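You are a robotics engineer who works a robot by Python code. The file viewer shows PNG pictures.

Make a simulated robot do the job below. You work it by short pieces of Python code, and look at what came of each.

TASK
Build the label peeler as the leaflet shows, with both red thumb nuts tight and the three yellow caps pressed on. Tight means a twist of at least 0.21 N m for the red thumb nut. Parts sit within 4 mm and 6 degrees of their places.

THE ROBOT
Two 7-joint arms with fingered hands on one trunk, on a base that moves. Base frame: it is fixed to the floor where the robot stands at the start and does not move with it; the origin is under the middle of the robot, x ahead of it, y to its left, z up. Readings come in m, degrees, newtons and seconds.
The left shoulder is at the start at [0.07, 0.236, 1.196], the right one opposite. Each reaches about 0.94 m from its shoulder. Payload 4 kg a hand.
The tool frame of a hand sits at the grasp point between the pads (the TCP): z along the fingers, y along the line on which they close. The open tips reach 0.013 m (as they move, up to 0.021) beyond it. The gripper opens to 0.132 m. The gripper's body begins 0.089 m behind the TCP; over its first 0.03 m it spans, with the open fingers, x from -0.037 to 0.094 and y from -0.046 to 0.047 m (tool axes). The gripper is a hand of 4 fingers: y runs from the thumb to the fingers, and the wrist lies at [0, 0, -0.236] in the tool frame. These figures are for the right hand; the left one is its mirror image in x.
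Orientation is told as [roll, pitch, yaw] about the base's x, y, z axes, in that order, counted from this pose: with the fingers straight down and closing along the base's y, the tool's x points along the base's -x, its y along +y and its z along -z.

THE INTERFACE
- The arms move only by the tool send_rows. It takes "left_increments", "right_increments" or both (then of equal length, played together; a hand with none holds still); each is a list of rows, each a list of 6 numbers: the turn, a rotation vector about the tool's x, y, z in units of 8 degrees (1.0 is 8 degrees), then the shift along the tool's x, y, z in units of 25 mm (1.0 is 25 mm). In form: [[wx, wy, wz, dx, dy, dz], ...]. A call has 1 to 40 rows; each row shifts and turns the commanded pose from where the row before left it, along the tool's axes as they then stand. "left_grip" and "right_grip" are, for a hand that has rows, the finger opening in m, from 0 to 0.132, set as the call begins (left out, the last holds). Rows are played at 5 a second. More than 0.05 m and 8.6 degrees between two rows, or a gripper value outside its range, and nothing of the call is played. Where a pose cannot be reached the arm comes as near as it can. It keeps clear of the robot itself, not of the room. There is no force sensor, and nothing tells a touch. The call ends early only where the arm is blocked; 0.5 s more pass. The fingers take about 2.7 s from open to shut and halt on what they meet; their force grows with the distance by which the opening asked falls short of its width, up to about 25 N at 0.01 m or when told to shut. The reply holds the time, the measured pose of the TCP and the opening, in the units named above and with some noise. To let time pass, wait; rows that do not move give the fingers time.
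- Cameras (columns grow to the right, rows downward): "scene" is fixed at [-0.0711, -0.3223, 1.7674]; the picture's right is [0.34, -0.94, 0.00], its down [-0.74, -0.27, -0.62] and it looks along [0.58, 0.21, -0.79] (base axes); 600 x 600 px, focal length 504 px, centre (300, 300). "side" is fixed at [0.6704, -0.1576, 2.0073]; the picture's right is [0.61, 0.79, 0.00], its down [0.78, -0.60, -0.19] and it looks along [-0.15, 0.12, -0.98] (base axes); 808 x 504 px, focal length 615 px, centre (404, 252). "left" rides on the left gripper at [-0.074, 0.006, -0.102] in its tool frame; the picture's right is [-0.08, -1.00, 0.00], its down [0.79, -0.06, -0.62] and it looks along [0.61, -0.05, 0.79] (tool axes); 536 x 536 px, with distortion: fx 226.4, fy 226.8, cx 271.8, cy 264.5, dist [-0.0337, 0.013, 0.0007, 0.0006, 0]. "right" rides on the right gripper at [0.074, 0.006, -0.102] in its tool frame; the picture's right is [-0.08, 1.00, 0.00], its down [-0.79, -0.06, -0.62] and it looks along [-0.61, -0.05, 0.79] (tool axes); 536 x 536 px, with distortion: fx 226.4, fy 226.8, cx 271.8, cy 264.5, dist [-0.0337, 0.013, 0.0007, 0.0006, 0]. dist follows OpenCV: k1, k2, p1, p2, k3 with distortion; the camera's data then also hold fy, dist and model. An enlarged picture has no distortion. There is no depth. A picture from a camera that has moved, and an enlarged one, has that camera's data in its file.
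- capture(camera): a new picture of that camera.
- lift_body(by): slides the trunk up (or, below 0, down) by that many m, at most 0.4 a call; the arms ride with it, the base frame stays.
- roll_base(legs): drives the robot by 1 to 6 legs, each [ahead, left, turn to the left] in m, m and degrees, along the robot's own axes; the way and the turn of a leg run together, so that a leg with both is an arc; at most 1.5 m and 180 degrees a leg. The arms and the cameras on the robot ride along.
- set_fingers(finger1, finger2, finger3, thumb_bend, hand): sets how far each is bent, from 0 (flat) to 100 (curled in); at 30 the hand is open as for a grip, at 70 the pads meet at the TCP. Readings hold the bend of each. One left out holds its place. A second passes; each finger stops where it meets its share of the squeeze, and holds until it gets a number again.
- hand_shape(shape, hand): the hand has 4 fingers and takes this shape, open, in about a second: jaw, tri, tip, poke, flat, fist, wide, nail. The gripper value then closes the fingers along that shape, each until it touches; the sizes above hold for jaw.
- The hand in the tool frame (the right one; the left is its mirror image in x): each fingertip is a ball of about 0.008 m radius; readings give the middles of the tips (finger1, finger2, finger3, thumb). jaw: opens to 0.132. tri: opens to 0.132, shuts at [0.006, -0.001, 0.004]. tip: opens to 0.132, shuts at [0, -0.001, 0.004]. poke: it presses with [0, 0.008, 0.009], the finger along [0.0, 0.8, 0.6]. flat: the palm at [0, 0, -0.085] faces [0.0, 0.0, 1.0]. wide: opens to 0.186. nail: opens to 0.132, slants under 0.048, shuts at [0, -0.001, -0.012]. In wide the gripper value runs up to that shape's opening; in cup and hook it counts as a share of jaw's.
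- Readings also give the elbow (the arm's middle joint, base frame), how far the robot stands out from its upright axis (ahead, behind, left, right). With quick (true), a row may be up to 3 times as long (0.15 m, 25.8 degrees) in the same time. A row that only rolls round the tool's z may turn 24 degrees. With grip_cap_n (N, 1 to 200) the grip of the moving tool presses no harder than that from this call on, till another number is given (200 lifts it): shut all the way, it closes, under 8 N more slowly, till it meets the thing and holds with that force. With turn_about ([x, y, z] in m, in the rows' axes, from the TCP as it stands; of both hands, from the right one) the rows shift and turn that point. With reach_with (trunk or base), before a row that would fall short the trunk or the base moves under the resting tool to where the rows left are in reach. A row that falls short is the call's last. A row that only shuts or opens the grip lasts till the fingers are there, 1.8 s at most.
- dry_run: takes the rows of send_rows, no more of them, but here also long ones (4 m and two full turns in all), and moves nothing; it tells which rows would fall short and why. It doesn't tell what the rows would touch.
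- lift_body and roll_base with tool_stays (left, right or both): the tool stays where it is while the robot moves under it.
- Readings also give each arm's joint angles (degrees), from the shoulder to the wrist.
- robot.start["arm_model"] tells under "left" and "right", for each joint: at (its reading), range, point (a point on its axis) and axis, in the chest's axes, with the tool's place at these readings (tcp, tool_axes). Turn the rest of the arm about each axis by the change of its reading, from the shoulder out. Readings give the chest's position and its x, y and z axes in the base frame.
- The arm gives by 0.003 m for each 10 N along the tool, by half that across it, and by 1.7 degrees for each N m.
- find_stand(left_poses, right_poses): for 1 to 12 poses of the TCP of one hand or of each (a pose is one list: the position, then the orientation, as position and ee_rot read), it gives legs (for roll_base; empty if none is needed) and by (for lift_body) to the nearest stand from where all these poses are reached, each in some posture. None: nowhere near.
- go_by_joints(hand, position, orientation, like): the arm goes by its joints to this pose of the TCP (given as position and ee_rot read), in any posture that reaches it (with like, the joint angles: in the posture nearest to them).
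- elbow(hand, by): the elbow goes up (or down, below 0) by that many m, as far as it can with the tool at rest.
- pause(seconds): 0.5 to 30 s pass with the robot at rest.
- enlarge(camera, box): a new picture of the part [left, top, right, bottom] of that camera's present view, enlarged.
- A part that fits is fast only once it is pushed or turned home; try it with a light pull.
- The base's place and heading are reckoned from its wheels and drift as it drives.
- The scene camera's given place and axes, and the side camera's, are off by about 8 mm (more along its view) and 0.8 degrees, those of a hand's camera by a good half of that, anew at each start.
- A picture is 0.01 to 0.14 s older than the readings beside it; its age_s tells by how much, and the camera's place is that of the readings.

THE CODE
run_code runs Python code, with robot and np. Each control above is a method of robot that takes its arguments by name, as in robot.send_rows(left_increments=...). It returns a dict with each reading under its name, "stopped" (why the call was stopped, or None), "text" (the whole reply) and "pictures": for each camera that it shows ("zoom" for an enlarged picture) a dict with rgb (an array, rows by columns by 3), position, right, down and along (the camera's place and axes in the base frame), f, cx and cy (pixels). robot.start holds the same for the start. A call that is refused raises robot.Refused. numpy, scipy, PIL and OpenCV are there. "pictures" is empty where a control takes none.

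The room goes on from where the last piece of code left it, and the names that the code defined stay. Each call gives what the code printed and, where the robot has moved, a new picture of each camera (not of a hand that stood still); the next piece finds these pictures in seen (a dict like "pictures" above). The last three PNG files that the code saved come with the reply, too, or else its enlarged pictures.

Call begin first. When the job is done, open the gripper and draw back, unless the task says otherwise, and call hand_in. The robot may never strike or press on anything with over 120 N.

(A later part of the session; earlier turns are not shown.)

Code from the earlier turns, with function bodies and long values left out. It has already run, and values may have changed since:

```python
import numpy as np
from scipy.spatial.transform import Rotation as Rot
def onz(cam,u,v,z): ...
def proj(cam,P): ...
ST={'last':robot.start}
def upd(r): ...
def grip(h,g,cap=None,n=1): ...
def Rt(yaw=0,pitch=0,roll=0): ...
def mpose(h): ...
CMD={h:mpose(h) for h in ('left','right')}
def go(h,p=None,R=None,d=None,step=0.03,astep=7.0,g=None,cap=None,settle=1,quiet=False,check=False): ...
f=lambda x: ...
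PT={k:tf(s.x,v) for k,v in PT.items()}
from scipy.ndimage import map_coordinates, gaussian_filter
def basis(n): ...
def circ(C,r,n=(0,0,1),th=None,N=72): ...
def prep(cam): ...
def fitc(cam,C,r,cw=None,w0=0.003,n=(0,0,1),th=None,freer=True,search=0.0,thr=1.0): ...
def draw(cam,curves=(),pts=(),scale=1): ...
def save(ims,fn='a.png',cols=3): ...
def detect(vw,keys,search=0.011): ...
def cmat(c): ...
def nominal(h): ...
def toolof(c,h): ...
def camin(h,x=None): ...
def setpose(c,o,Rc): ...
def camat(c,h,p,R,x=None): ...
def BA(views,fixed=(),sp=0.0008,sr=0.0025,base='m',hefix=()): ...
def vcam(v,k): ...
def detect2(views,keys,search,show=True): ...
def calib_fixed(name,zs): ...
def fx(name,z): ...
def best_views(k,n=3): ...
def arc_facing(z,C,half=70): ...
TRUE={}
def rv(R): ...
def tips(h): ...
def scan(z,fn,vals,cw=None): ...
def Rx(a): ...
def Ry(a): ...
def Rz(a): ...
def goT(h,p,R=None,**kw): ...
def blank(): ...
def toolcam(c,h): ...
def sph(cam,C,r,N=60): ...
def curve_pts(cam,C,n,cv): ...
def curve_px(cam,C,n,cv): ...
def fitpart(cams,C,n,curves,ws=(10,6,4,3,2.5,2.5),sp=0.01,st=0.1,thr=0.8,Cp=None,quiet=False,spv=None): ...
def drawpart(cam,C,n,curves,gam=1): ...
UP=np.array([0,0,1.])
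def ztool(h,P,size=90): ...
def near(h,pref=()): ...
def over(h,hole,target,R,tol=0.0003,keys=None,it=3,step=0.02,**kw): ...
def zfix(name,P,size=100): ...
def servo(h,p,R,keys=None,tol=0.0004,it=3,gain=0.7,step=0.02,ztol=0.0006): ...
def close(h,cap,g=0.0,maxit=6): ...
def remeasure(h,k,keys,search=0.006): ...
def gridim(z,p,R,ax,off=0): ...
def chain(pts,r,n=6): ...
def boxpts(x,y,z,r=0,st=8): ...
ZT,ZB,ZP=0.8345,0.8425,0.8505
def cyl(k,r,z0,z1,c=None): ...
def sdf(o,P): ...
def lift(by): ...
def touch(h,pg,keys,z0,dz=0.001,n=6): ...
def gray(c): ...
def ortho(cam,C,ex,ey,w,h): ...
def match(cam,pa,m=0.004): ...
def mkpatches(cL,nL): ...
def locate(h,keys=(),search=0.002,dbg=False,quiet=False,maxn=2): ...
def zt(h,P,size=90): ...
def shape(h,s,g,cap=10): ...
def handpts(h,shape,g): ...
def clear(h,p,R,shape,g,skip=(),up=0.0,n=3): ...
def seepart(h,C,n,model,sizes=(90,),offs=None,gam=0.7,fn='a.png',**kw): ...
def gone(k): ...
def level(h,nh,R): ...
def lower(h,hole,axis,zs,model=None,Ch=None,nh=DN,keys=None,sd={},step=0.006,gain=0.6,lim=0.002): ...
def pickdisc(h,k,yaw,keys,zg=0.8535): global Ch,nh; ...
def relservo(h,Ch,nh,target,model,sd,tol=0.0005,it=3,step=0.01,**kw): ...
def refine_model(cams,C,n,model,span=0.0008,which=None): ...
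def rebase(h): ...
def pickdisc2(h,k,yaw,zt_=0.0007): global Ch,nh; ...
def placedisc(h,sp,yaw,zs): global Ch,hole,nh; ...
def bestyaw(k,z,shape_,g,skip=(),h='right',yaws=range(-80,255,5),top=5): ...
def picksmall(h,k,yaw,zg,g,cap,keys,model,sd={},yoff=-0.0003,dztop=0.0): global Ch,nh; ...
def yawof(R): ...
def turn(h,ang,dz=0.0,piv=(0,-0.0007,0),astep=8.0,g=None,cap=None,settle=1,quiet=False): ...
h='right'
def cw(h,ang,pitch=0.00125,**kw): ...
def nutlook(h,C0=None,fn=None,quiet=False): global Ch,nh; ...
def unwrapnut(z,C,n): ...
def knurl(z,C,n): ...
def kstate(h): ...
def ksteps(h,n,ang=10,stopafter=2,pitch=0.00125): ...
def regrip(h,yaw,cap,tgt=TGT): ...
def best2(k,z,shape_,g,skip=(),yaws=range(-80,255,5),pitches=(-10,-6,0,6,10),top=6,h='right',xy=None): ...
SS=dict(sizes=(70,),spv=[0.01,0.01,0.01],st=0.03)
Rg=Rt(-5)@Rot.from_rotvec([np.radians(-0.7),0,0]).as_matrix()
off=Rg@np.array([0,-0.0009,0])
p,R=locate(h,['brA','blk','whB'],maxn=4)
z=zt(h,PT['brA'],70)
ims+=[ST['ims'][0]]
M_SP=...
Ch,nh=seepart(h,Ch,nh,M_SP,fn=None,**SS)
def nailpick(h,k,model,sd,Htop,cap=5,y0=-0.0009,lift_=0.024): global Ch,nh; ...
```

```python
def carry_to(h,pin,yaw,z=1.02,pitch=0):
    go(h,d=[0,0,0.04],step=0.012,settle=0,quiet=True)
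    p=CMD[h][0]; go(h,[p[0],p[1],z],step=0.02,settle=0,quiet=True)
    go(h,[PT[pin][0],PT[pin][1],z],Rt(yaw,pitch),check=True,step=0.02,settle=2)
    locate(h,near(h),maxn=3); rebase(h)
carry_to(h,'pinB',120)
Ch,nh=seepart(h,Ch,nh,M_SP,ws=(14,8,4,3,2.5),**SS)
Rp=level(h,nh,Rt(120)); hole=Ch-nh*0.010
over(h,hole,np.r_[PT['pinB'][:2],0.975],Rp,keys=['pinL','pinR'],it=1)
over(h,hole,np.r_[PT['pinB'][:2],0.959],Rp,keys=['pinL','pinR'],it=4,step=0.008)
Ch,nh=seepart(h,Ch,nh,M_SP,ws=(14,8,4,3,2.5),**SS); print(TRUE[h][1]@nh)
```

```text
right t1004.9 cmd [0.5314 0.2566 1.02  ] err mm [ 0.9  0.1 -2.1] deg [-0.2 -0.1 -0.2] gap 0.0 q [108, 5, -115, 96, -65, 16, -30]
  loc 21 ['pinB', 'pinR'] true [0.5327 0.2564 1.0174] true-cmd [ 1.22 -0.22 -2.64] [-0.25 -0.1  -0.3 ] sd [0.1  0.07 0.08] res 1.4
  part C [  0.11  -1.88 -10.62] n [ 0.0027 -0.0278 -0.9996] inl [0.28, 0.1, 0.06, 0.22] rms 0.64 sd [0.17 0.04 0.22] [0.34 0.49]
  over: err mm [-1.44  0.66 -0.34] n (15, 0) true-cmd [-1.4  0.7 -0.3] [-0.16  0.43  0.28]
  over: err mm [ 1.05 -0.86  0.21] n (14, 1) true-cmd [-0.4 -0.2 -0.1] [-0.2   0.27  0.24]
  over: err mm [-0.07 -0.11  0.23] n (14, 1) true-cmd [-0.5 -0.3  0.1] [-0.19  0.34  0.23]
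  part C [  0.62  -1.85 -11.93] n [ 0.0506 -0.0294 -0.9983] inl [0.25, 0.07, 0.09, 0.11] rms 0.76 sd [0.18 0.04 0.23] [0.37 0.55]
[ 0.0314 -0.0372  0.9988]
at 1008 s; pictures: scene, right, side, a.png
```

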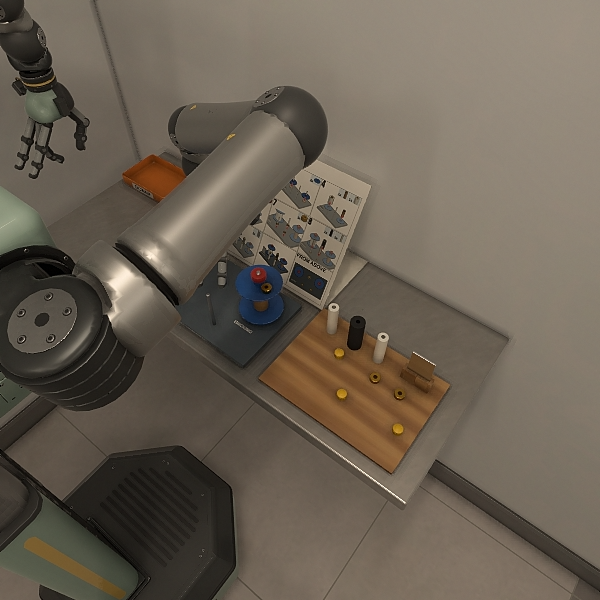

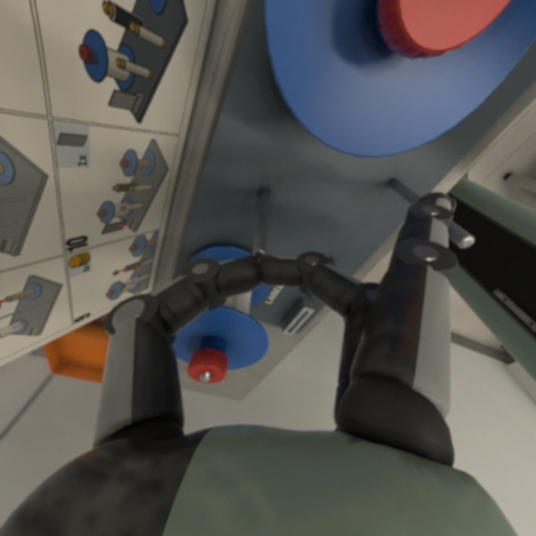

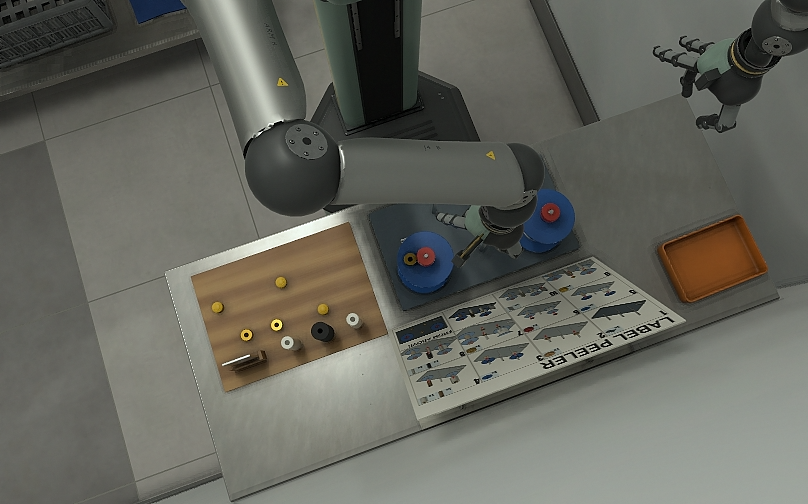

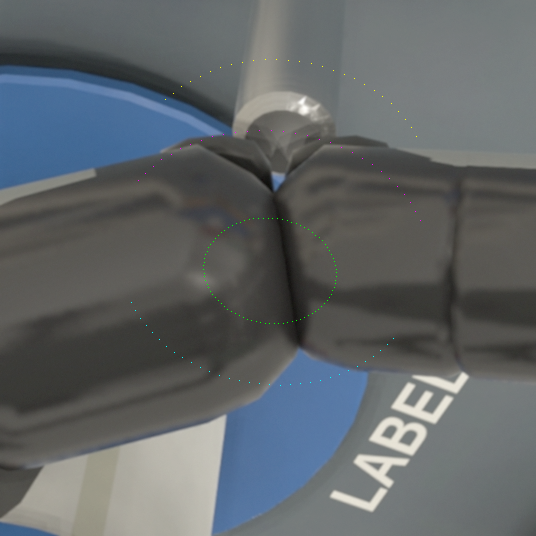

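```python
go(h,d=[0,0,0.06],step=0.015,settle=0,quiet=True,g=0.034,cap=10)
go(h,[0.515,0.115,1.02],Rt(90),check=True,settle=2)
locate(h,['whA','pinR','blk'],maxn=3); rebase(h)
z=zt(h,[0.522,0.117,0.9556],110)
save([z['rgb']])
```

```text
right t1010.6 cmd [0.515 0.115 1.02 ] err mm [ 1.   1.8 -0.7] deg [-0.1 -0.   0.1] gap 0.0345 q [110, 27, -117, 113, -68, 10, -8]
  loc 25 [] true [0.5158 0.1174 1.0202] true-cmd [0.84 2.42 0.22] [-0.13 -0.09  0.11] sd [0.19 0.11 0.19] res 1.7
at 1011 s; pictures: scene, right, side, a.png
```

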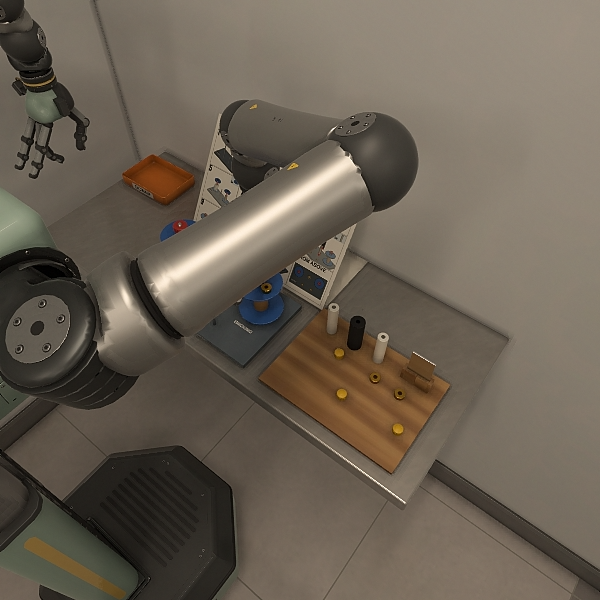

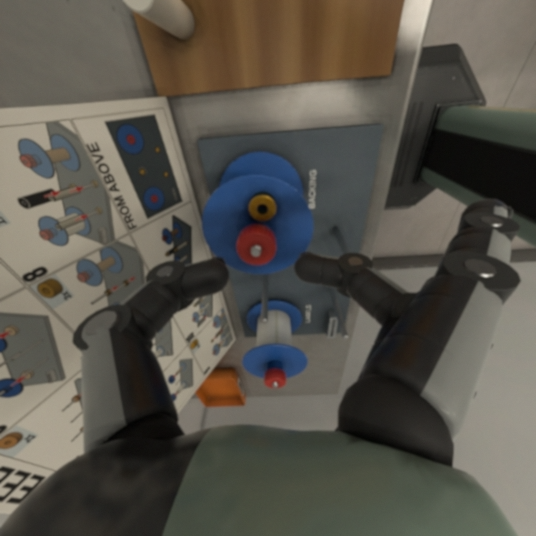

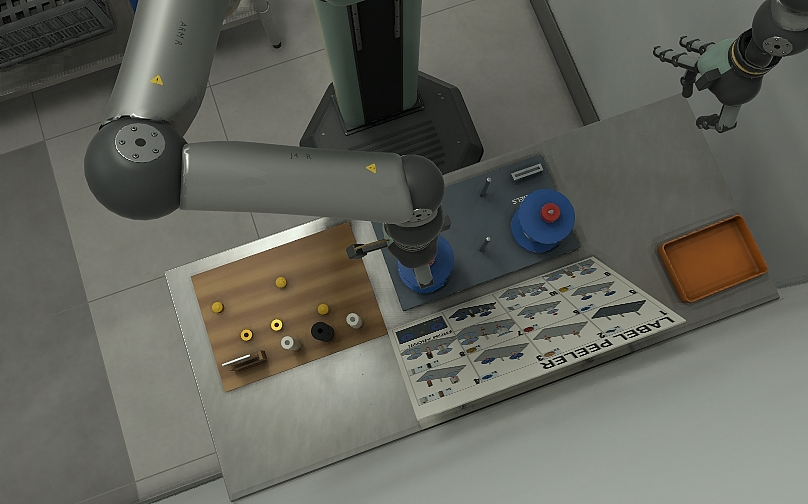

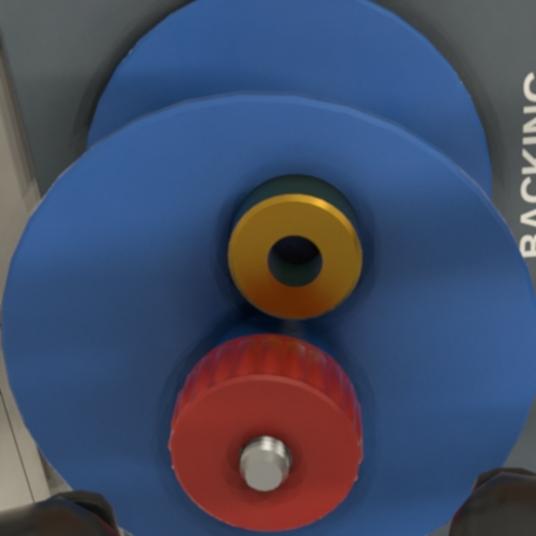

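```python
C=onz(z,295,262,0.9556); F=fitc(z,C,0.00455,None,search=0.001); print(F['C'],F['frac'],F['r'])
PT['brA']=F['C']; d=PT['spR'][:2]-PT['brA'][:2]; print(np.linalg.norm(d),np.degrees(np.arctan2(d[1],d[0])))
yw=round(np.degrees(np.arctan2(d[1],d[0])))
Rg=Rt(yw)@Rot.from_rotvec([np.radians(-0.7),0,0]).as_matrix(); off=Rg@np.array([0,-0.0009,0])
print(clear(h,np.r_[(PT['brA']-off)[:2],0.9446],Rg,'nail',0.034,skip=('uRf',),up=0.05,n=4))
servo(h,np.r_[(PT['brA']-off)[:2],0.985],Rg,tol=0.0007)
servo(h,np.r_[(PT['brA']-off)[:2],0.956],Rg,tol=0.0007,step=0.01)
p,R=TRUE[h]
M_SP[3]=('c',0.011,-0.00995,-55,55,None)
Ch,nh=seepart(h,R.T@(PT['brA']-p),R.T@UP,M_SP,**SS); print(p+R@Ch,R@nh)
```

```text
[0.5174 0.1157 0.9556] 1.0 0.0044618669298993096
0.02709939321570776 74.48528754215407
[('redA', 11.7), ('coreR', 15.2), ('uR', 15.5), ('pinR', 20.0)]
  servo err mm [ 0.07 -0.21  0.35] n (26, 1) tries 3 true-cmd [-1.2 -1.6  0.1] [-0.06  0.3  -0.11]
  servo err mm [ 0.28  0.51 -0.19] n (17, 0) tries 2 true-cmd [-0.9 -0.9 -0.6] [-0.08  0.39 -0.09]
  part C [ 0.18 -0.87  0.66] n [ 0.0059  0.0193 -0.9998] inl [0.98, 1.0, 0.84, 1.0] rms 0.27 sd [0.06 0.02 0.1 ] [0.13 0.2 ]
[0.5176 0.1161 0.9551] [-0.0016 -0.0023  1.    ]
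at 1015 s; pictures: scene, right, side, a.png
```

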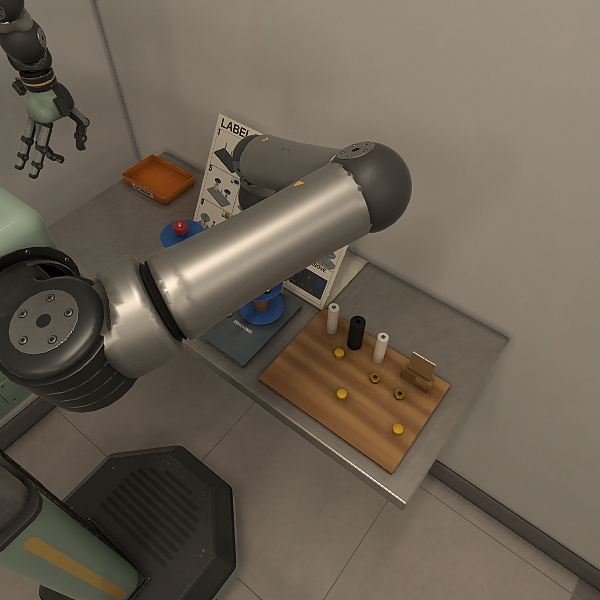

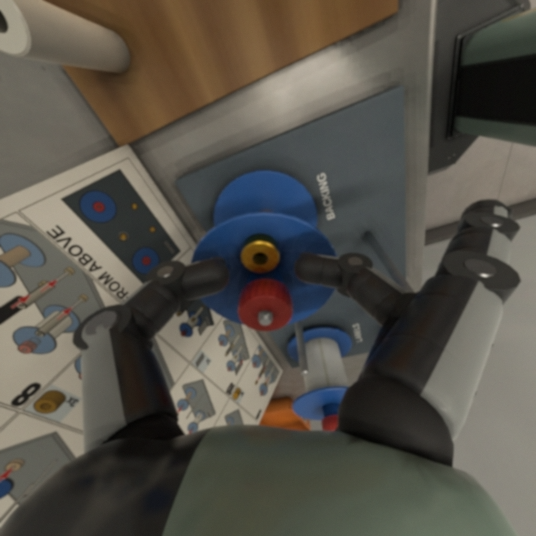

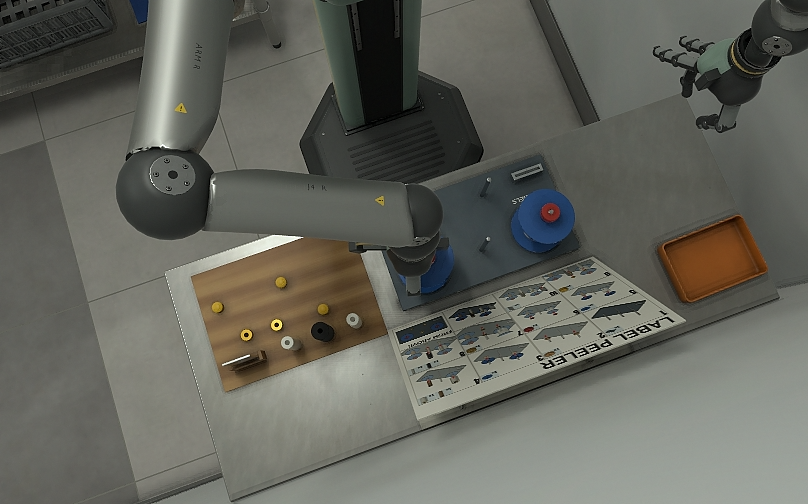

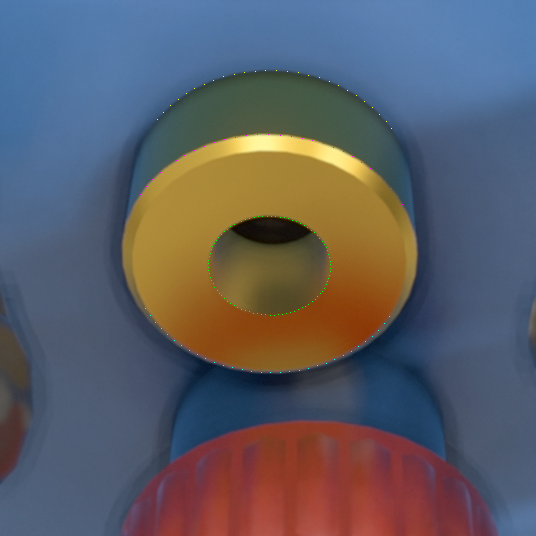

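```python
PT['brA']=np.array([0.5176,0.1160,0.9551])
def naildown(h,model,sd,Htop,y0=-0.0009,gaps=(0.003,0.0),zs=-0.001):
    global Ch,nh
    n0=nh.copy(); sdq=dict(sd); sdq['st']=0.003; mid=np.array([0,y0,-0.006])
    for gap in gaps:
        t=mid+n0*((np.array([0,0,zs])-mid)@n0+Htop-gap)
        for i in range(3):
            e=Ch-t
            if i and np.linalg.norm(e-n0*(e@n0))<0.0006 and abs(e@n0)<0.0005: break
            k_=1 if i==0 else 0.5
            go(h,d=CMD[h][1]@e*k_,step=0.005,settle=2,quiet=True)
            Ch,nh=seepart(h,Ch-e*k_,n0,model,ws=(16,10,6,4,3,2.5),fn=None,quiet=True,**sdq)
        print(' gap',gap,'target',np.round(t*1e3,1),'got',np.round(Ch*1e3,1),'mpose-cmd',np.round((mpose(h)[0]-CMD[h][0])*1e3,1),tips(h)[[1,3]].tolist())
def watch(h,model,sd,tag=''):
    global Ch,nh
    C,n=seepart(h,Ch,nh,model,ws=(18,10,6,4,3,2.5),fn=None,quiet=True,**sd); Ch,nh=C,n
    T=tips(h); print('%s t%.1f C'%(tag,ST['last']['t']),np.round(C*1e3,2),'tilt',np.round(np.degrees(n[:2]),2),'gap',ST['last'][h+'_finger_gap'],np.round(T[[1,3]]*1e3,1).tolist(),np.round(T[[0,2],1]*1e3),ST['last'][h+'_bend'])
    return ST['ims'][0]
naildown(h,M_SP,SS,0.010)
ims=[watch(h,M_SP,SS)]
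close(h,5); ims.append(watch(h,M_SP,SS,'closed'))
go(h,d=[0,0,0.003],settle=2,quiet=True); ims.append(watch(h,M_SP,SS,'lifted'))
for i in range(8):
    upd(robot.pause(seconds=1.0)); im=watch(h,M_SP,SS,'wait')
    if ST['last'][h+'_finger_gap']<0.012 or Ch[2]>-0.008: break
ims.append(im); save(ims,cols=2)
```

```text
gap 0.003 target [ 0.  -0.9 -8. ] got [-0.2 -1.  -7.4] mpose-cmd [-1.2 -2.6  0.1] [[0.0005, 0.0252, -0.0109], [-0.0005, -0.0268, -0.0123]]
 gap 0.0 target [  0.   -0.8 -11. ] got [ -0.2  -0.1 -11.3] mpose-cmd [-2.3 -2.3 -0.2] [[0.0005, 0.0252, -0.0109], [-0.0005, -0.0268, -0.0123]]
 t1019.7 C [ -0.26  -0.14 -11.18] tilt [0.31 1.07] gap 0.0345 [[0.5, 25.2, -10.9], [-0.5, -26.8, -12.3]] [102. 101.] [1.0, 64.0, 2.0, 47.0]
  closed after 3 gap 0.0141 [[0.0222, 0.0833, 0.0012], [-0.0001, 0.0132, -0.0111], [-0.0225, 0.0873, -0.0012], [0.0003, -0.019, -0.0121]]
closed t1022.8 C [ -0.15  -2.03 -11.1 ] tilt [0.32 1.24] gap 0.0141 [[-0.1, 13.2, -11.1], [0.3, -19.0, -12.1]] [83. 87.] [21.0, 72.0, 16.0, 53.0]
lifted t1023.5 C [  0.07  -1.82 -11.28] tilt [0.54 1.75] gap 0.014 [[-0.1, 13.2, -11.1], [0.3, -19.0, -12.1]] [83. 87.] [21.0, 72.0, 16.0, 53.0]
wait t1024.5 C [  0.08  -1.81 -11.29] tilt [0.52 1.79] gap 0.014 [[-0.1, 13.2, -11.1], [0.3, -19.0, -12.1]] [83. 87.] [21.0, 72.0, 16.0, 53.0]
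wait t1025.5 C [  0.08  -1.81 -11.29] tilt [0.54 1.77] gap 0.014 [[-0.1, 13.2, -11.1], [0.3, -19.0, -12.1]] [83. 87.] [21.0, 72.0, 16.0, 53.0]
wait t1026.5 C [  0.08  -1.81 -11.29] tilt [0.52 1.76] gap 0.014 [[-0.1, 13.2, -11.1], [0.3, -19.0, -12.1]] [83. 87.] [21.0, 72.0, 16.0, 53.0]
wait t1027.5 C [  0.08  -1.81 -11.29] tilt [0.53 1.77] gap 0.014 [[-0.1, 13.2, -11.1], [0.3, -19.0, -12.1]] [83. 87.] [21.0, 72.0, 16.0, 53.0]
wait t1028.5 C [  0.09  -1.81 -11.3 ] tilt [0.53 1.78] gap 0.014 [[-0.1, 13.2, -11.1], [0.3, -19.0, -12.1]] [83. 87.] [21.0, 72.0, 16.0, 53.0]
wait t1029.5 C [  0.08  -1.82 -11.28] tilt [0.54 1.78] gap 0.014 [[-0.1, 13.2, -11.1], [0.3, -19.0, -12.1]] [83. 87.] [21.0, 72.0, 16.0, 53.0]
wait t1030.5 C [  0.08  -1.81 -11.29] tilt [0.52 1.76] gap 0.014 [[-0.1, 13.2, -11.1], [0.3, -19.0, -12.1]] [83. 87.] [21.0, 72.0, 16.0, 53.0]
wait t1031.5 C [  0.03  -2.19 -11.16] tilt [0.13 0.87] gap 0.0134 [[-0.1, 13.2, -11.1], [0.3, -19.0, -12.1]] [82. 87.] [23.0, 72.0, 16.0, 53.0]
at 1032 s; pictures: scene, right, side, a.png
```

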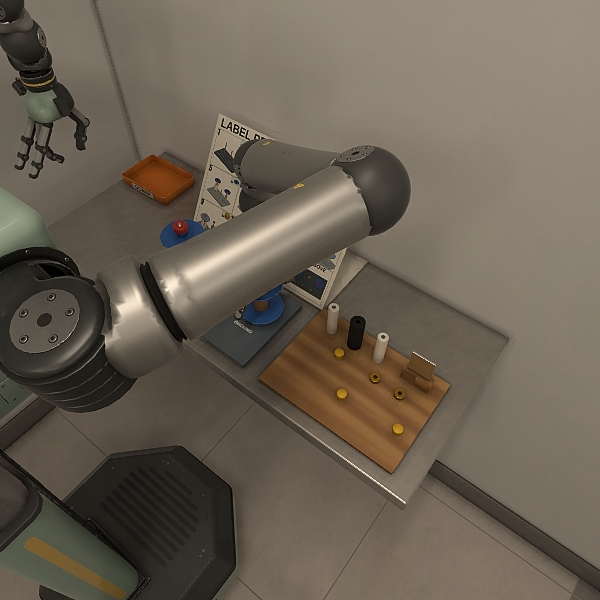

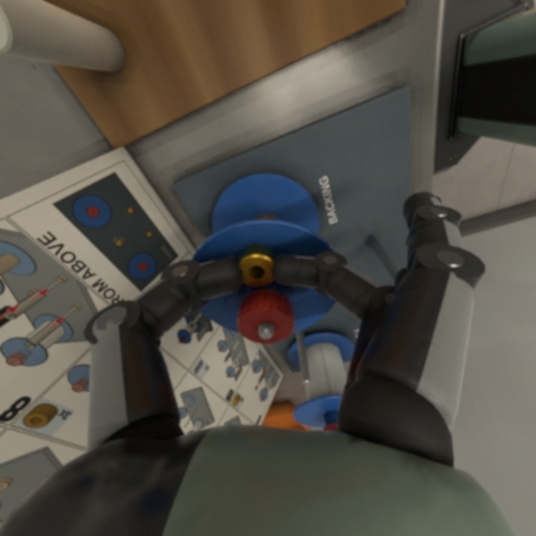

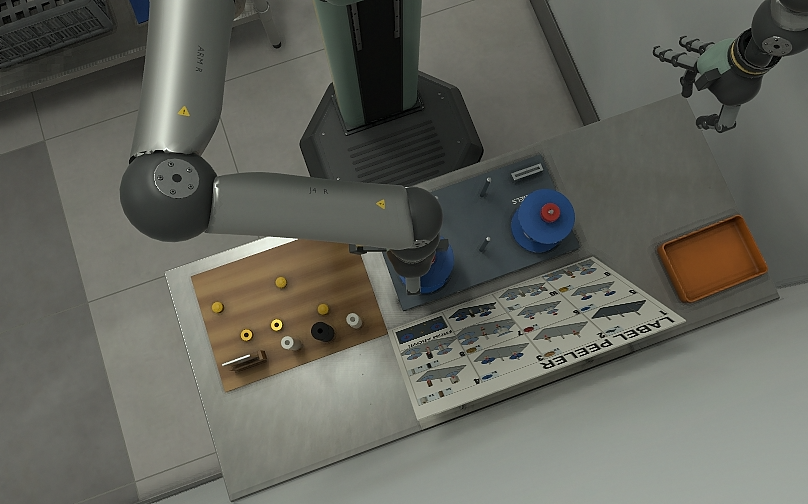

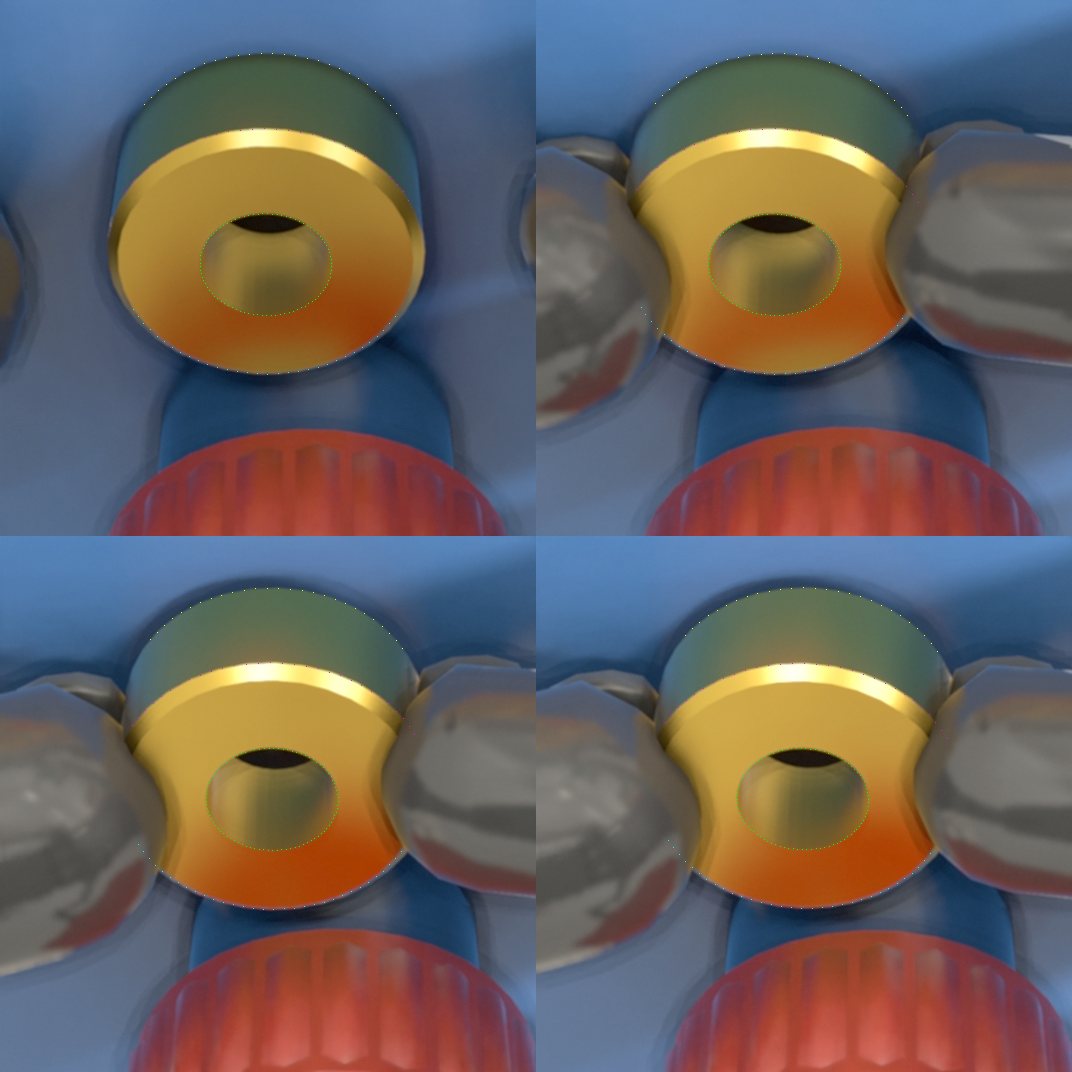

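```python
go(h,d=[0,0,-0.003],settle=2,quiet=True)
grip(h,0.032,cap=5); grip(h,0.032,n=2)
Ch=np.array([0,-0.0015,-0.0112]); watch(h,M_SP,SS,'open')
naildown(h,M_SP,SS,0.010,y0=-0.0012,gaps=(0.0,))
ims=[watch(h,M_SP,SS)]
close(h,5,g=0.017); ims.append(watch(h,M_SP,SS,'closed'))
go(h,d=[0,0,0.003],settle=2,quiet=True); ims.append(watch(h,M_SP,SS,'lifted'))
for i in range(6):
    upd(robot.pause(seconds=2.0)); im=watch(h,M_SP,SS,'wait')
for a in (20,-40,40,-20):
    turn(h,a,piv=Ch*[1,1,0],quiet=True); im=watch(h,M_SP,SS,'turn')
ims.append(im); save(ims,cols=2)
```

```text
open t1034.3 C [ -0.08  -2.14 -11.69] tilt [0.29 1.11] gap 0.0319 [[-0.2, 23.7, -11.3], [-0.9, -26.1, -12.4]] [ 97. 101.] [5.0, 66.0, 1.0, 50.0]
 gap 0.0 target [  0.   -1.1 -11. ] got [  0.3  -0.8 -10.9] mpose-cmd [-2.1 -0.3 -0.5] [[-0.0002, 0.0237, -0.0113], [-0.0009, -0.0261, -0.0124]]
 t1035.4 C [  0.3   -0.85 -10.91] tilt [0.3  1.09] gap 0.0319 [[-0.2, 23.7, -11.3], [-0.9, -26.1, -12.4]] [101. 101.] [3.0, 66.0, 1.0, 50.0]
  closed after 4 gap 0.0146 [[0.0224, 0.1009, -0.0102], [0.0, 0.0137, -0.0111], [-0.0227, 0.1001, -0.0103], [-0.0002, -0.0197, -0.0136]]
closed t1039.3 C [  0.27  -1.45 -10.97] tilt [0.27 1.09] gap 0.0146 [[0.0, 13.7, -11.1], [-0.2, -19.7, -13.6]] [101. 100.] [2.0, 72.0, 3.0, 53.0]
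lifted t1040.1 C [  7.93  -0.53 -19.9 ] tilt [2.25 1.5 ] gap 0.016 [[0.5, 14.8, -11.6], [-0.1, -18.8, -13.2]] [101. 100.] [2.0, 71.0, 3.0, 54.0]
wait t1042.1 C [ 11.91   0.28 -25.17] tilt [6.14 1.47] gap 0.0177 [[0.1, 15.4, -11.2], [-0.1, -18.8, -13.2]] [103. 103.] [1.0, 71.0, 1.0, 54.0]
wait t1044.1 C [ 13.38  -0.17 -27.3 ] tilt [ 9.87 -1.25] gap 0.0177 [[0.1, 15.4, -11.2], [-0.1, -18.8, -13.2]] [103. 103.] [1.0, 71.0, 1.0, 54.0]
wait t1046.1 C [ 12.84  -0.56 -26.51] tilt [11.15 -4.48] gap 0.0177 [[0.1, 15.4, -11.2], [-0.1, -18.8, -13.2]] [103. 103.] [1.0, 71.0, 1.0, 54.0]
wait t1048.1 C [ 13.74  -0.48 -27.44] tilt [12.59 -8.37] gap 0.0177 [[0.1, 15.4, -11.2], [-0.1, -18.8, -13.2]] [103. 103.] [1.0, 71.0, 1.0, 54.0]
wait t1050.1 C [ 14.45  -0.48 -28.22] tilt [ 12.76 -10.18] gap 0.0177 [[0.1, 15.4, -11.2], [-0.1, -18.8, -13.2]] [103. 103.] [1.0, 71.0, 1.0, 54.0]
wait t1052.1 C [ 14.3   -0.38 -28.16] tilt [ 12.28 -10.26] gap 0.0177 [[0.1, 15.4, -11.2], [-0.1, -18.8, -13.2]] [103. 103.] [1.0, 71.0, 1.0, 54.0]
turn t1053.0 C [ 13.75  -0.48 -27.12] tilt [13.33 -9.77] gap 0.018 [[-0.1, 16.0, -10.5], [-0.1, -18.8, -13.2]] [103. 103.] [1.0, 71.0, 1.0, 54.0]
turn t1054.4 C [ 12.07  -1.27 -25.44] tilt [ 16.44 -10.99] gap 0.0173 [[-0.1, 16.0, -10.5], [0.3, -18.6, -11.9]] [103. 103.] [1.0, 71.0, 1.0, 54.0]
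turn t1056.0 C [ 12.39  -1.02 -25.83] tilt [ 15.27 -14.58] gap 0.0181 [[-0.1, 16.0, -10.5], [0.1, -18.1, -13.4]] [103. 103.] [1.0, 71.0, 1.0, 54.0]
turn t1056.9 C [  7.69  -2.08 -20.4 ] tilt [ 15.06 -12.47] gap 0.0181 [[-0.1, 16.0, -10.5], [0.1, -18.1, -13.4]] [103. 103.] [1.0, 71.0, 1.0, 54.0]
at 1057 s; pictures: scene, right, side, a.png
```

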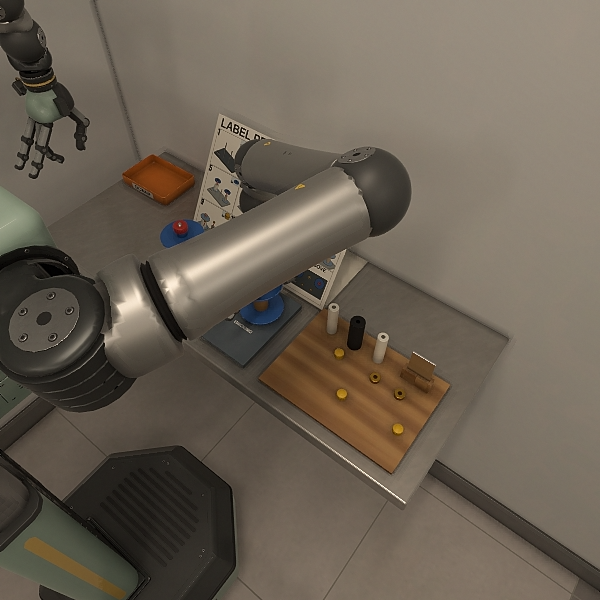

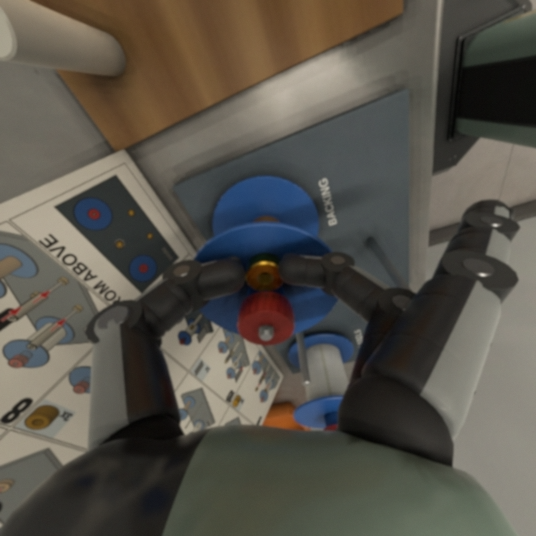

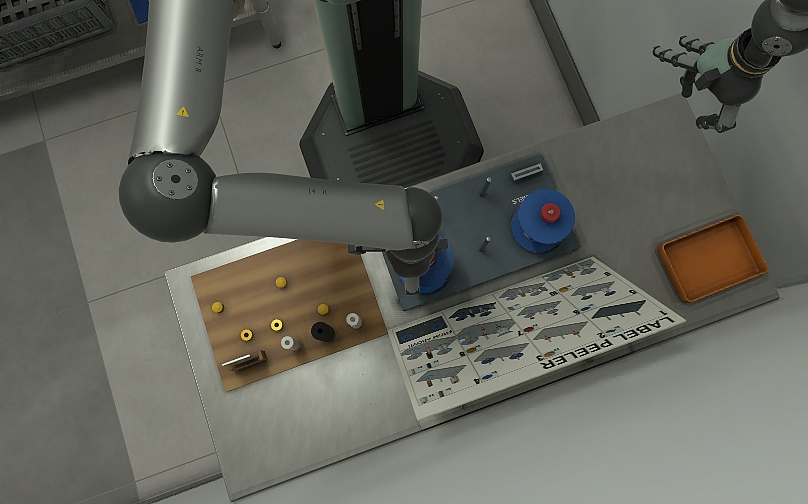

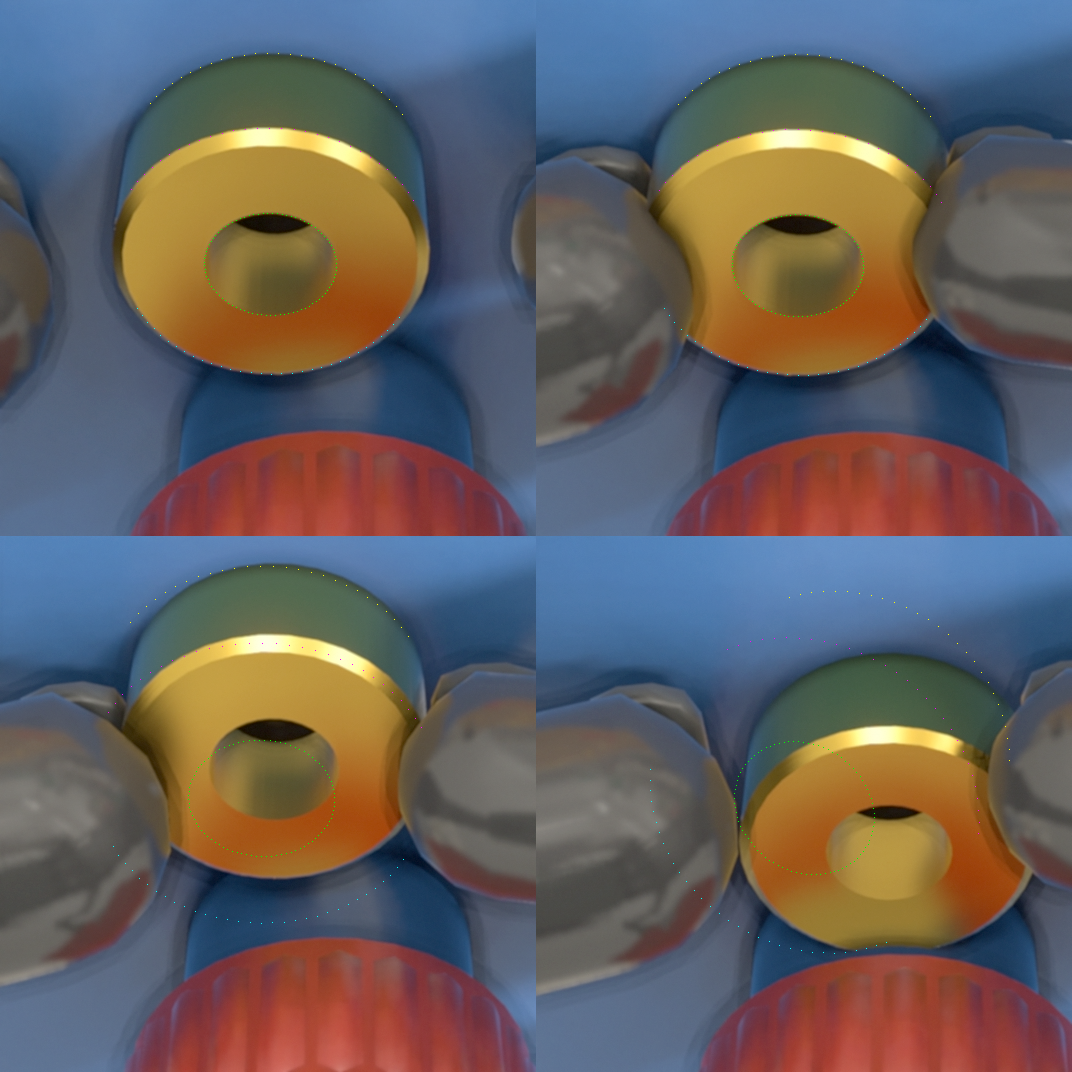

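```python
grip(h,0.034,cap=5); grip(h,0.034,n=2)
go(h,d=[0,0,0.008],settle=2,quiet=True)
p,R=locate(h,near(h)[1:] if near(h)[0]=='brA' else near(h)); rebase(h)
z=zt(h,PT['brA'],90); F=fitc(z,PT['brA'],0.00455,None,search=0.007); print(F['C'],F['frac'],F['r'])
Ch,nh=seepart(h,R.T@(F['C']-p),R.T@UP,M_SP,**SS); PT['brA']=p+R@Ch; print(PT['brA'],R@nh)
d=PT['brA'][:2]-PT['spR'][:2]; print(np.linalg.norm(d),np.degrees(np.arctan2(d[1],d[0])))
# the disc's real rim
z=zt(h,np.r_[PT['spR'][:2]+d/np.linalg.norm(d)*0.05,0.9451],110)
a0=np.arctan2(d[1],d[0]); a_,b_=basis(UP); print(a_,b_)
thd=np.arctan2(np.r_[d,0]@b_,np.r_[d,0]@a_)+np.radians(np.linspace(-20,20,21))
for zz in (0.9451,0.9421): print(zz,scan(z,lambda r_:(np.r_[PT['spR'][:2],zz],r_,thd),np.arange(0.046,0.054,0.0001)))
save([ST['ims'][0],draw(z,[circ(np.r_[PT['spR'][:2],0.9451],0.05,N=200)])])
```

```text
loc 17 [] true [0.5173 0.1151 0.9547] true-cmd [-1.49 -1.4  -0.98] [-0.18  0.46 -0.03] sd [0.18 0.13 0.18] res 1.2
[0.5149 0.1152 0.9551] 0.375 0.0045128192338630465
  part C [-1.47  2.05  2.34] n [ 0.029   0.0102 -0.9995] inl [0.39, 0.0, 0.0, 0.41] rms 0.60 sd [0.15 0.03 0.21] [0.36 0.49]
[0.5157 0.1171 0.9524] [ 0.0019 -0.0254  0.9997]
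0.026320595937776758 -109.90439151189605
[1. 0. 0.] [0. 1. 0.]
0.9451 [(0.05, 27.0), (0.051, 25.6), (0.0488, 18.9)]
0.9421 [(0.0486, 26.3), (0.0496, 25.8), (0.0474, 18.5)]
at 1059 s; pictures: scene, right, side, a.png
```

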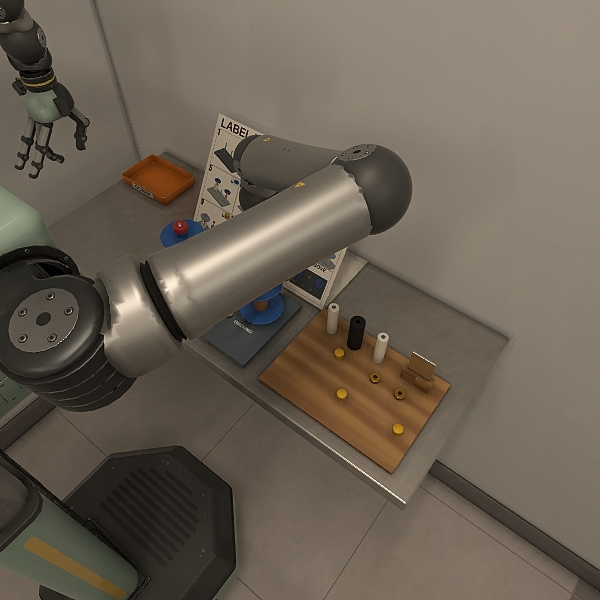

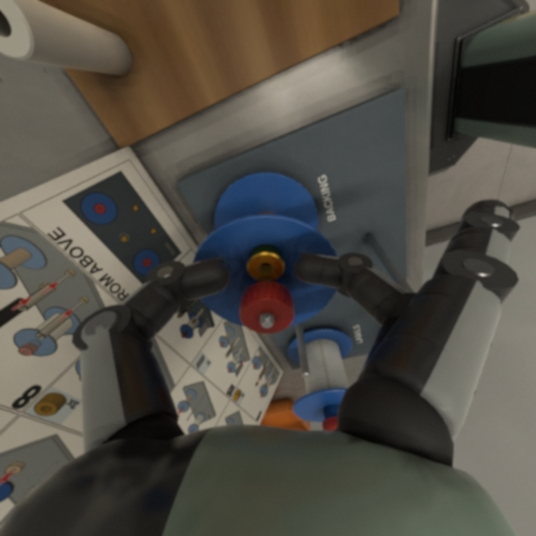

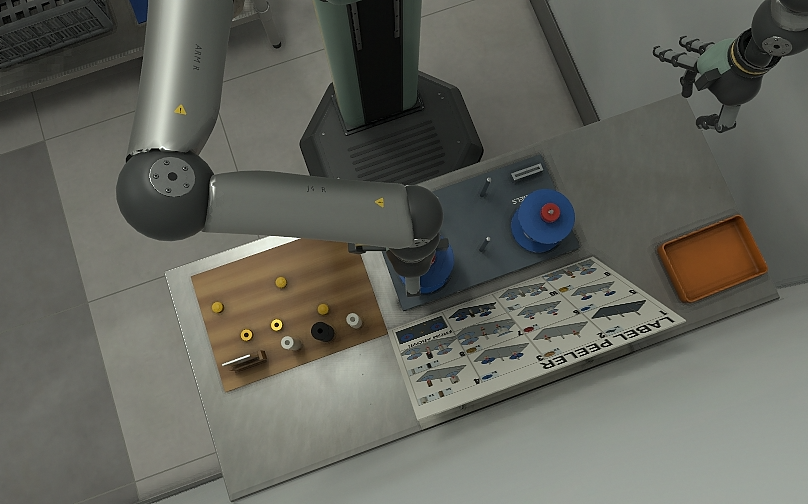

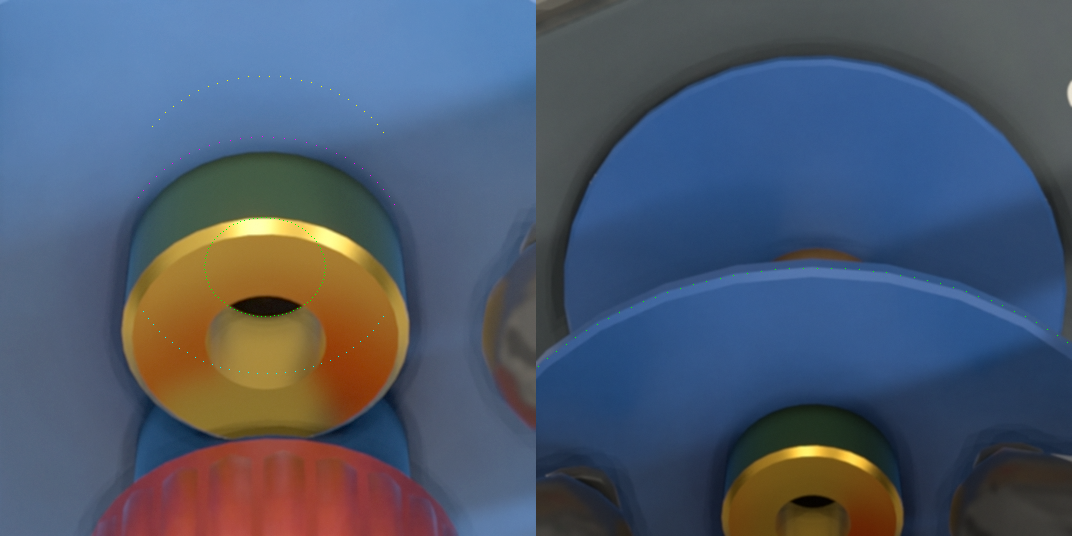

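```python
def findpart(cam,C,n,model,span=0.008,st=0.0003):
    im=prep(cam); gy,gx=np.gradient(im,axis=(0,1)); gx=gaussian_filter(gx,(1.5,1.5,0)); gy=gaussian_filter(gy,(1.5,1.5,0))
    a,b=basis(n); ds=np.arange(-span,span+1e-9,st); Cs=np.array([C+a*i+b*j for i in ds for j in ds]); sh=proj(cam,Cs)-proj(cam,C); sc=0
    for cv in model:
        p,nr=curve_px(cam,C,n,cv)
        X=np.clip(np.round(p[None,:,0]+sh[:,None,0]-.5).astype(int),0,im.shape[1]-1);Y=np.clip(np.round(p[None,:,1]+sh[:,None,1]-.5).astype(int),0,im.shape[0]-1)
        G=np.linalg.norm(gx[Y,X]*nr[None,:,0,None]+gy[Y,X]*nr[None,:,1,None],axis=2); sc=sc+np.sqrt(G).mean(1)
    return Cs[np.argmax(sc)]
def findsee(h,C,n,model,sd,span=0.008,size=110,**kw):
    z=ztool(h,C,size); C=findpart(z,np.array(C),n,model,span); return seepart(h,C,n,model,**sd,**kw)
p,R=TRUE[h]
Ch,nh=findsee(h,R.T@(np.array([0.517,0.120,0.9551])-p),R.T@UP,M_SP,SS); PT['brA']=p+R@Ch; print(PT['brA'],R@nh)
d=PT['brA'][:2]-PT['spR'][:2]; print(np.linalg.norm(d),np.degrees(np.arctan2(d[1],d[0])))
print(clear(h,np.r_[PT['brA'][:2],0.9441],CMD[h][1],'nail',0.02,skip=('uRf',),up=0.01,n=4))
```

```text
part C [-6.61  1.61 -0.35] n [ 0.0092  0.0175 -0.9998] inl [0.99, 1.0, 0.5, 1.0] rms 0.36 sd [0.08 0.02 0.11] [0.14 0.21]
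[0.5176 0.1219 0.9551] [ 0.0003 -0.0043  1.    ]
0.021147633131894918 -109.5213981616041
[('redA', 2.2), ('uR', 6.0), ('coreR', 7.4), ('spR', 13.0)]
at 1059 s; pictures: a.png
```

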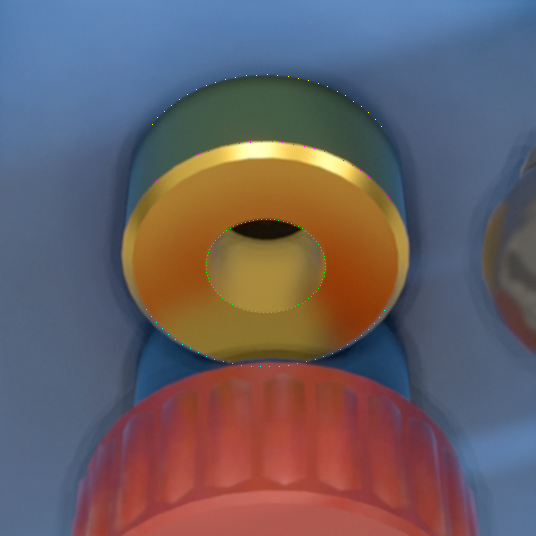

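```python
Rg=Rt(71)@Rot.from_rotvec([np.radians(-0.7),0,0]).as_matrix(); off=Rg@np.array([0,-0.0012,0])
servo(h,np.r_[(PT['brA']-off)[:2],0.952],Rg,tol=0.0007,keys=['pinR'],step=0.005)
p,R=TRUE[h]; Ch,nh=seepart(h,R.T@(PT['brA']-p),R.T@UP,M_SP,fn=None,**SS)
naildown(h,M_SP,SS,0.010,y0=-0.0012)
close(h,3); ims=[watch(h,M_SP,SS,'closed')]
er=np.r_[d/np.linalg.norm(d),0]
def radius():
    p,R=locate(h,['pinR'],quiet=True); q=p+R@Ch; dd=(q-PT['spR'])[:2]; print('  spacer',np.round(q,4),'r %.4f az %.1f'%(np.linalg.norm(dd),np.degrees(np.arctan2(dd[1],dd[0]))),'tilt',np.round(np.degrees((R@nh)[:2]),1),'true-cmd',np.round((p-CMD[h][0])*1e3,1)); PT['brA']=q; return np.linalg.norm(dd)
r_=radius()
for tr in (0.029,0.038,0.044):
    go(h,d=er*min(tr-r_,0.009),step=0.003,settle=1,quiet=True)
    Ch,nh=findsee(h,Ch,nh,M_SP,SS,span=0.005,fn=None,quiet=True); ims.append(watch(h,M_SP,SS,'slid')); r_=radius()
    if abs(Ch[0])>0.002: break
save(ims,cols=2)
```

```text
servo err mm [-0.28 -0.59  0.44] n (17, 0) tries 1 true-cmd [-0.3 -0.6  0.4] [ 0.33 -0.24  0.1 ]
  part C [-0.69 -1.25 -2.56] n [-0.0022  0.0097 -1.    ] inl [0.98, 1.0, 0.56, 1.0] rms 0.34 sd [0.07 0.02 0.1 ] [0.13 0.2 ]
 gap 0.003 target [-0.  -1.2 -8. ] got [ 0.1 -1.4 -8.2] mpose-cmd [-0.7 -0.2  0.5] [[-0.0002, 0.025, -0.0105], [-0.0001, -0.0278, -0.0122]]
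 gap 0.0 target [ -0.   -1.2 -11. ] got [  0.2  -1.4 -11. ] mpose-cmd [-0.8 -0.5  1.1] [[-0.0002, 0.025, -0.0105], [-0.0001, -0.0278, -0.0122]]
  closed after 3 gap 0.0149 [[0.0235, 0.0912, -0.004], [0.0002, 0.0142, -0.0112], [-0.0232, 0.0908, -0.0041], [0.0002, -0.019, -0.0129]]
closed t1066.9 C [  0.26  -1.66 -11.13] tilt [-0.19  1.01] gap 0.0149 [[0.2, 14.2, -11.2], [0.2, -19.0, -12.9]] [91. 91.] [12.0, 72.0, 13.0, 53.0]
  spacer [0.518  0.1218 0.9553] r 0.0212 az -108.4 tilt [-0.4 -0. ] true-cmd [0.3 0.3 0.8]
slid t1067.8 C [  0.02  -1.94 -11.05] tilt [-0.21  0.69] gap 0.0148 [[-0.8, 12.7, -11.6], [0.2, -19.0, -12.9]] [91. 91.] [12.0, 72.0, 13.0, 53.0]
  spacer [0.5154 0.1143 0.9549] r 0.0291 az -108.6 tilt [-0.2 -0.1] true-cmd [-0.   0.1  0.5]
slid t1068.7 C [ -0.09  -1.97 -11.09] tilt [-0.31  0.61] gap 0.0148 [[-0.8, 12.7, -11.6], [0.2, -19.0, -12.9]] [91. 91.] [12.0, 72.0, 13.0, 53.0]
  spacer [0.5121 0.1062 0.9548] r 0.0378 az -109.4 tilt [-0.1 -0.1] true-cmd [-0.4  0.3  0.4]
slid t1070.0 C [ -0.22  -1.98 -11.35] tilt [-0.25  0.53] gap 0.0147 [[-0.8, 12.7, -11.6], [0.2, -19.0, -12.9]] [91. 91.] [12.0, 72.0, 13.0, 53.0]
  spacer [0.5094 0.1002 0.9549] r 0.0443 az -110.1 tilt [-0.  -0.2] true-cmd [-1.   0.1  0.2]
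at 1070 s; pictures: scene, right, side, a.png
```

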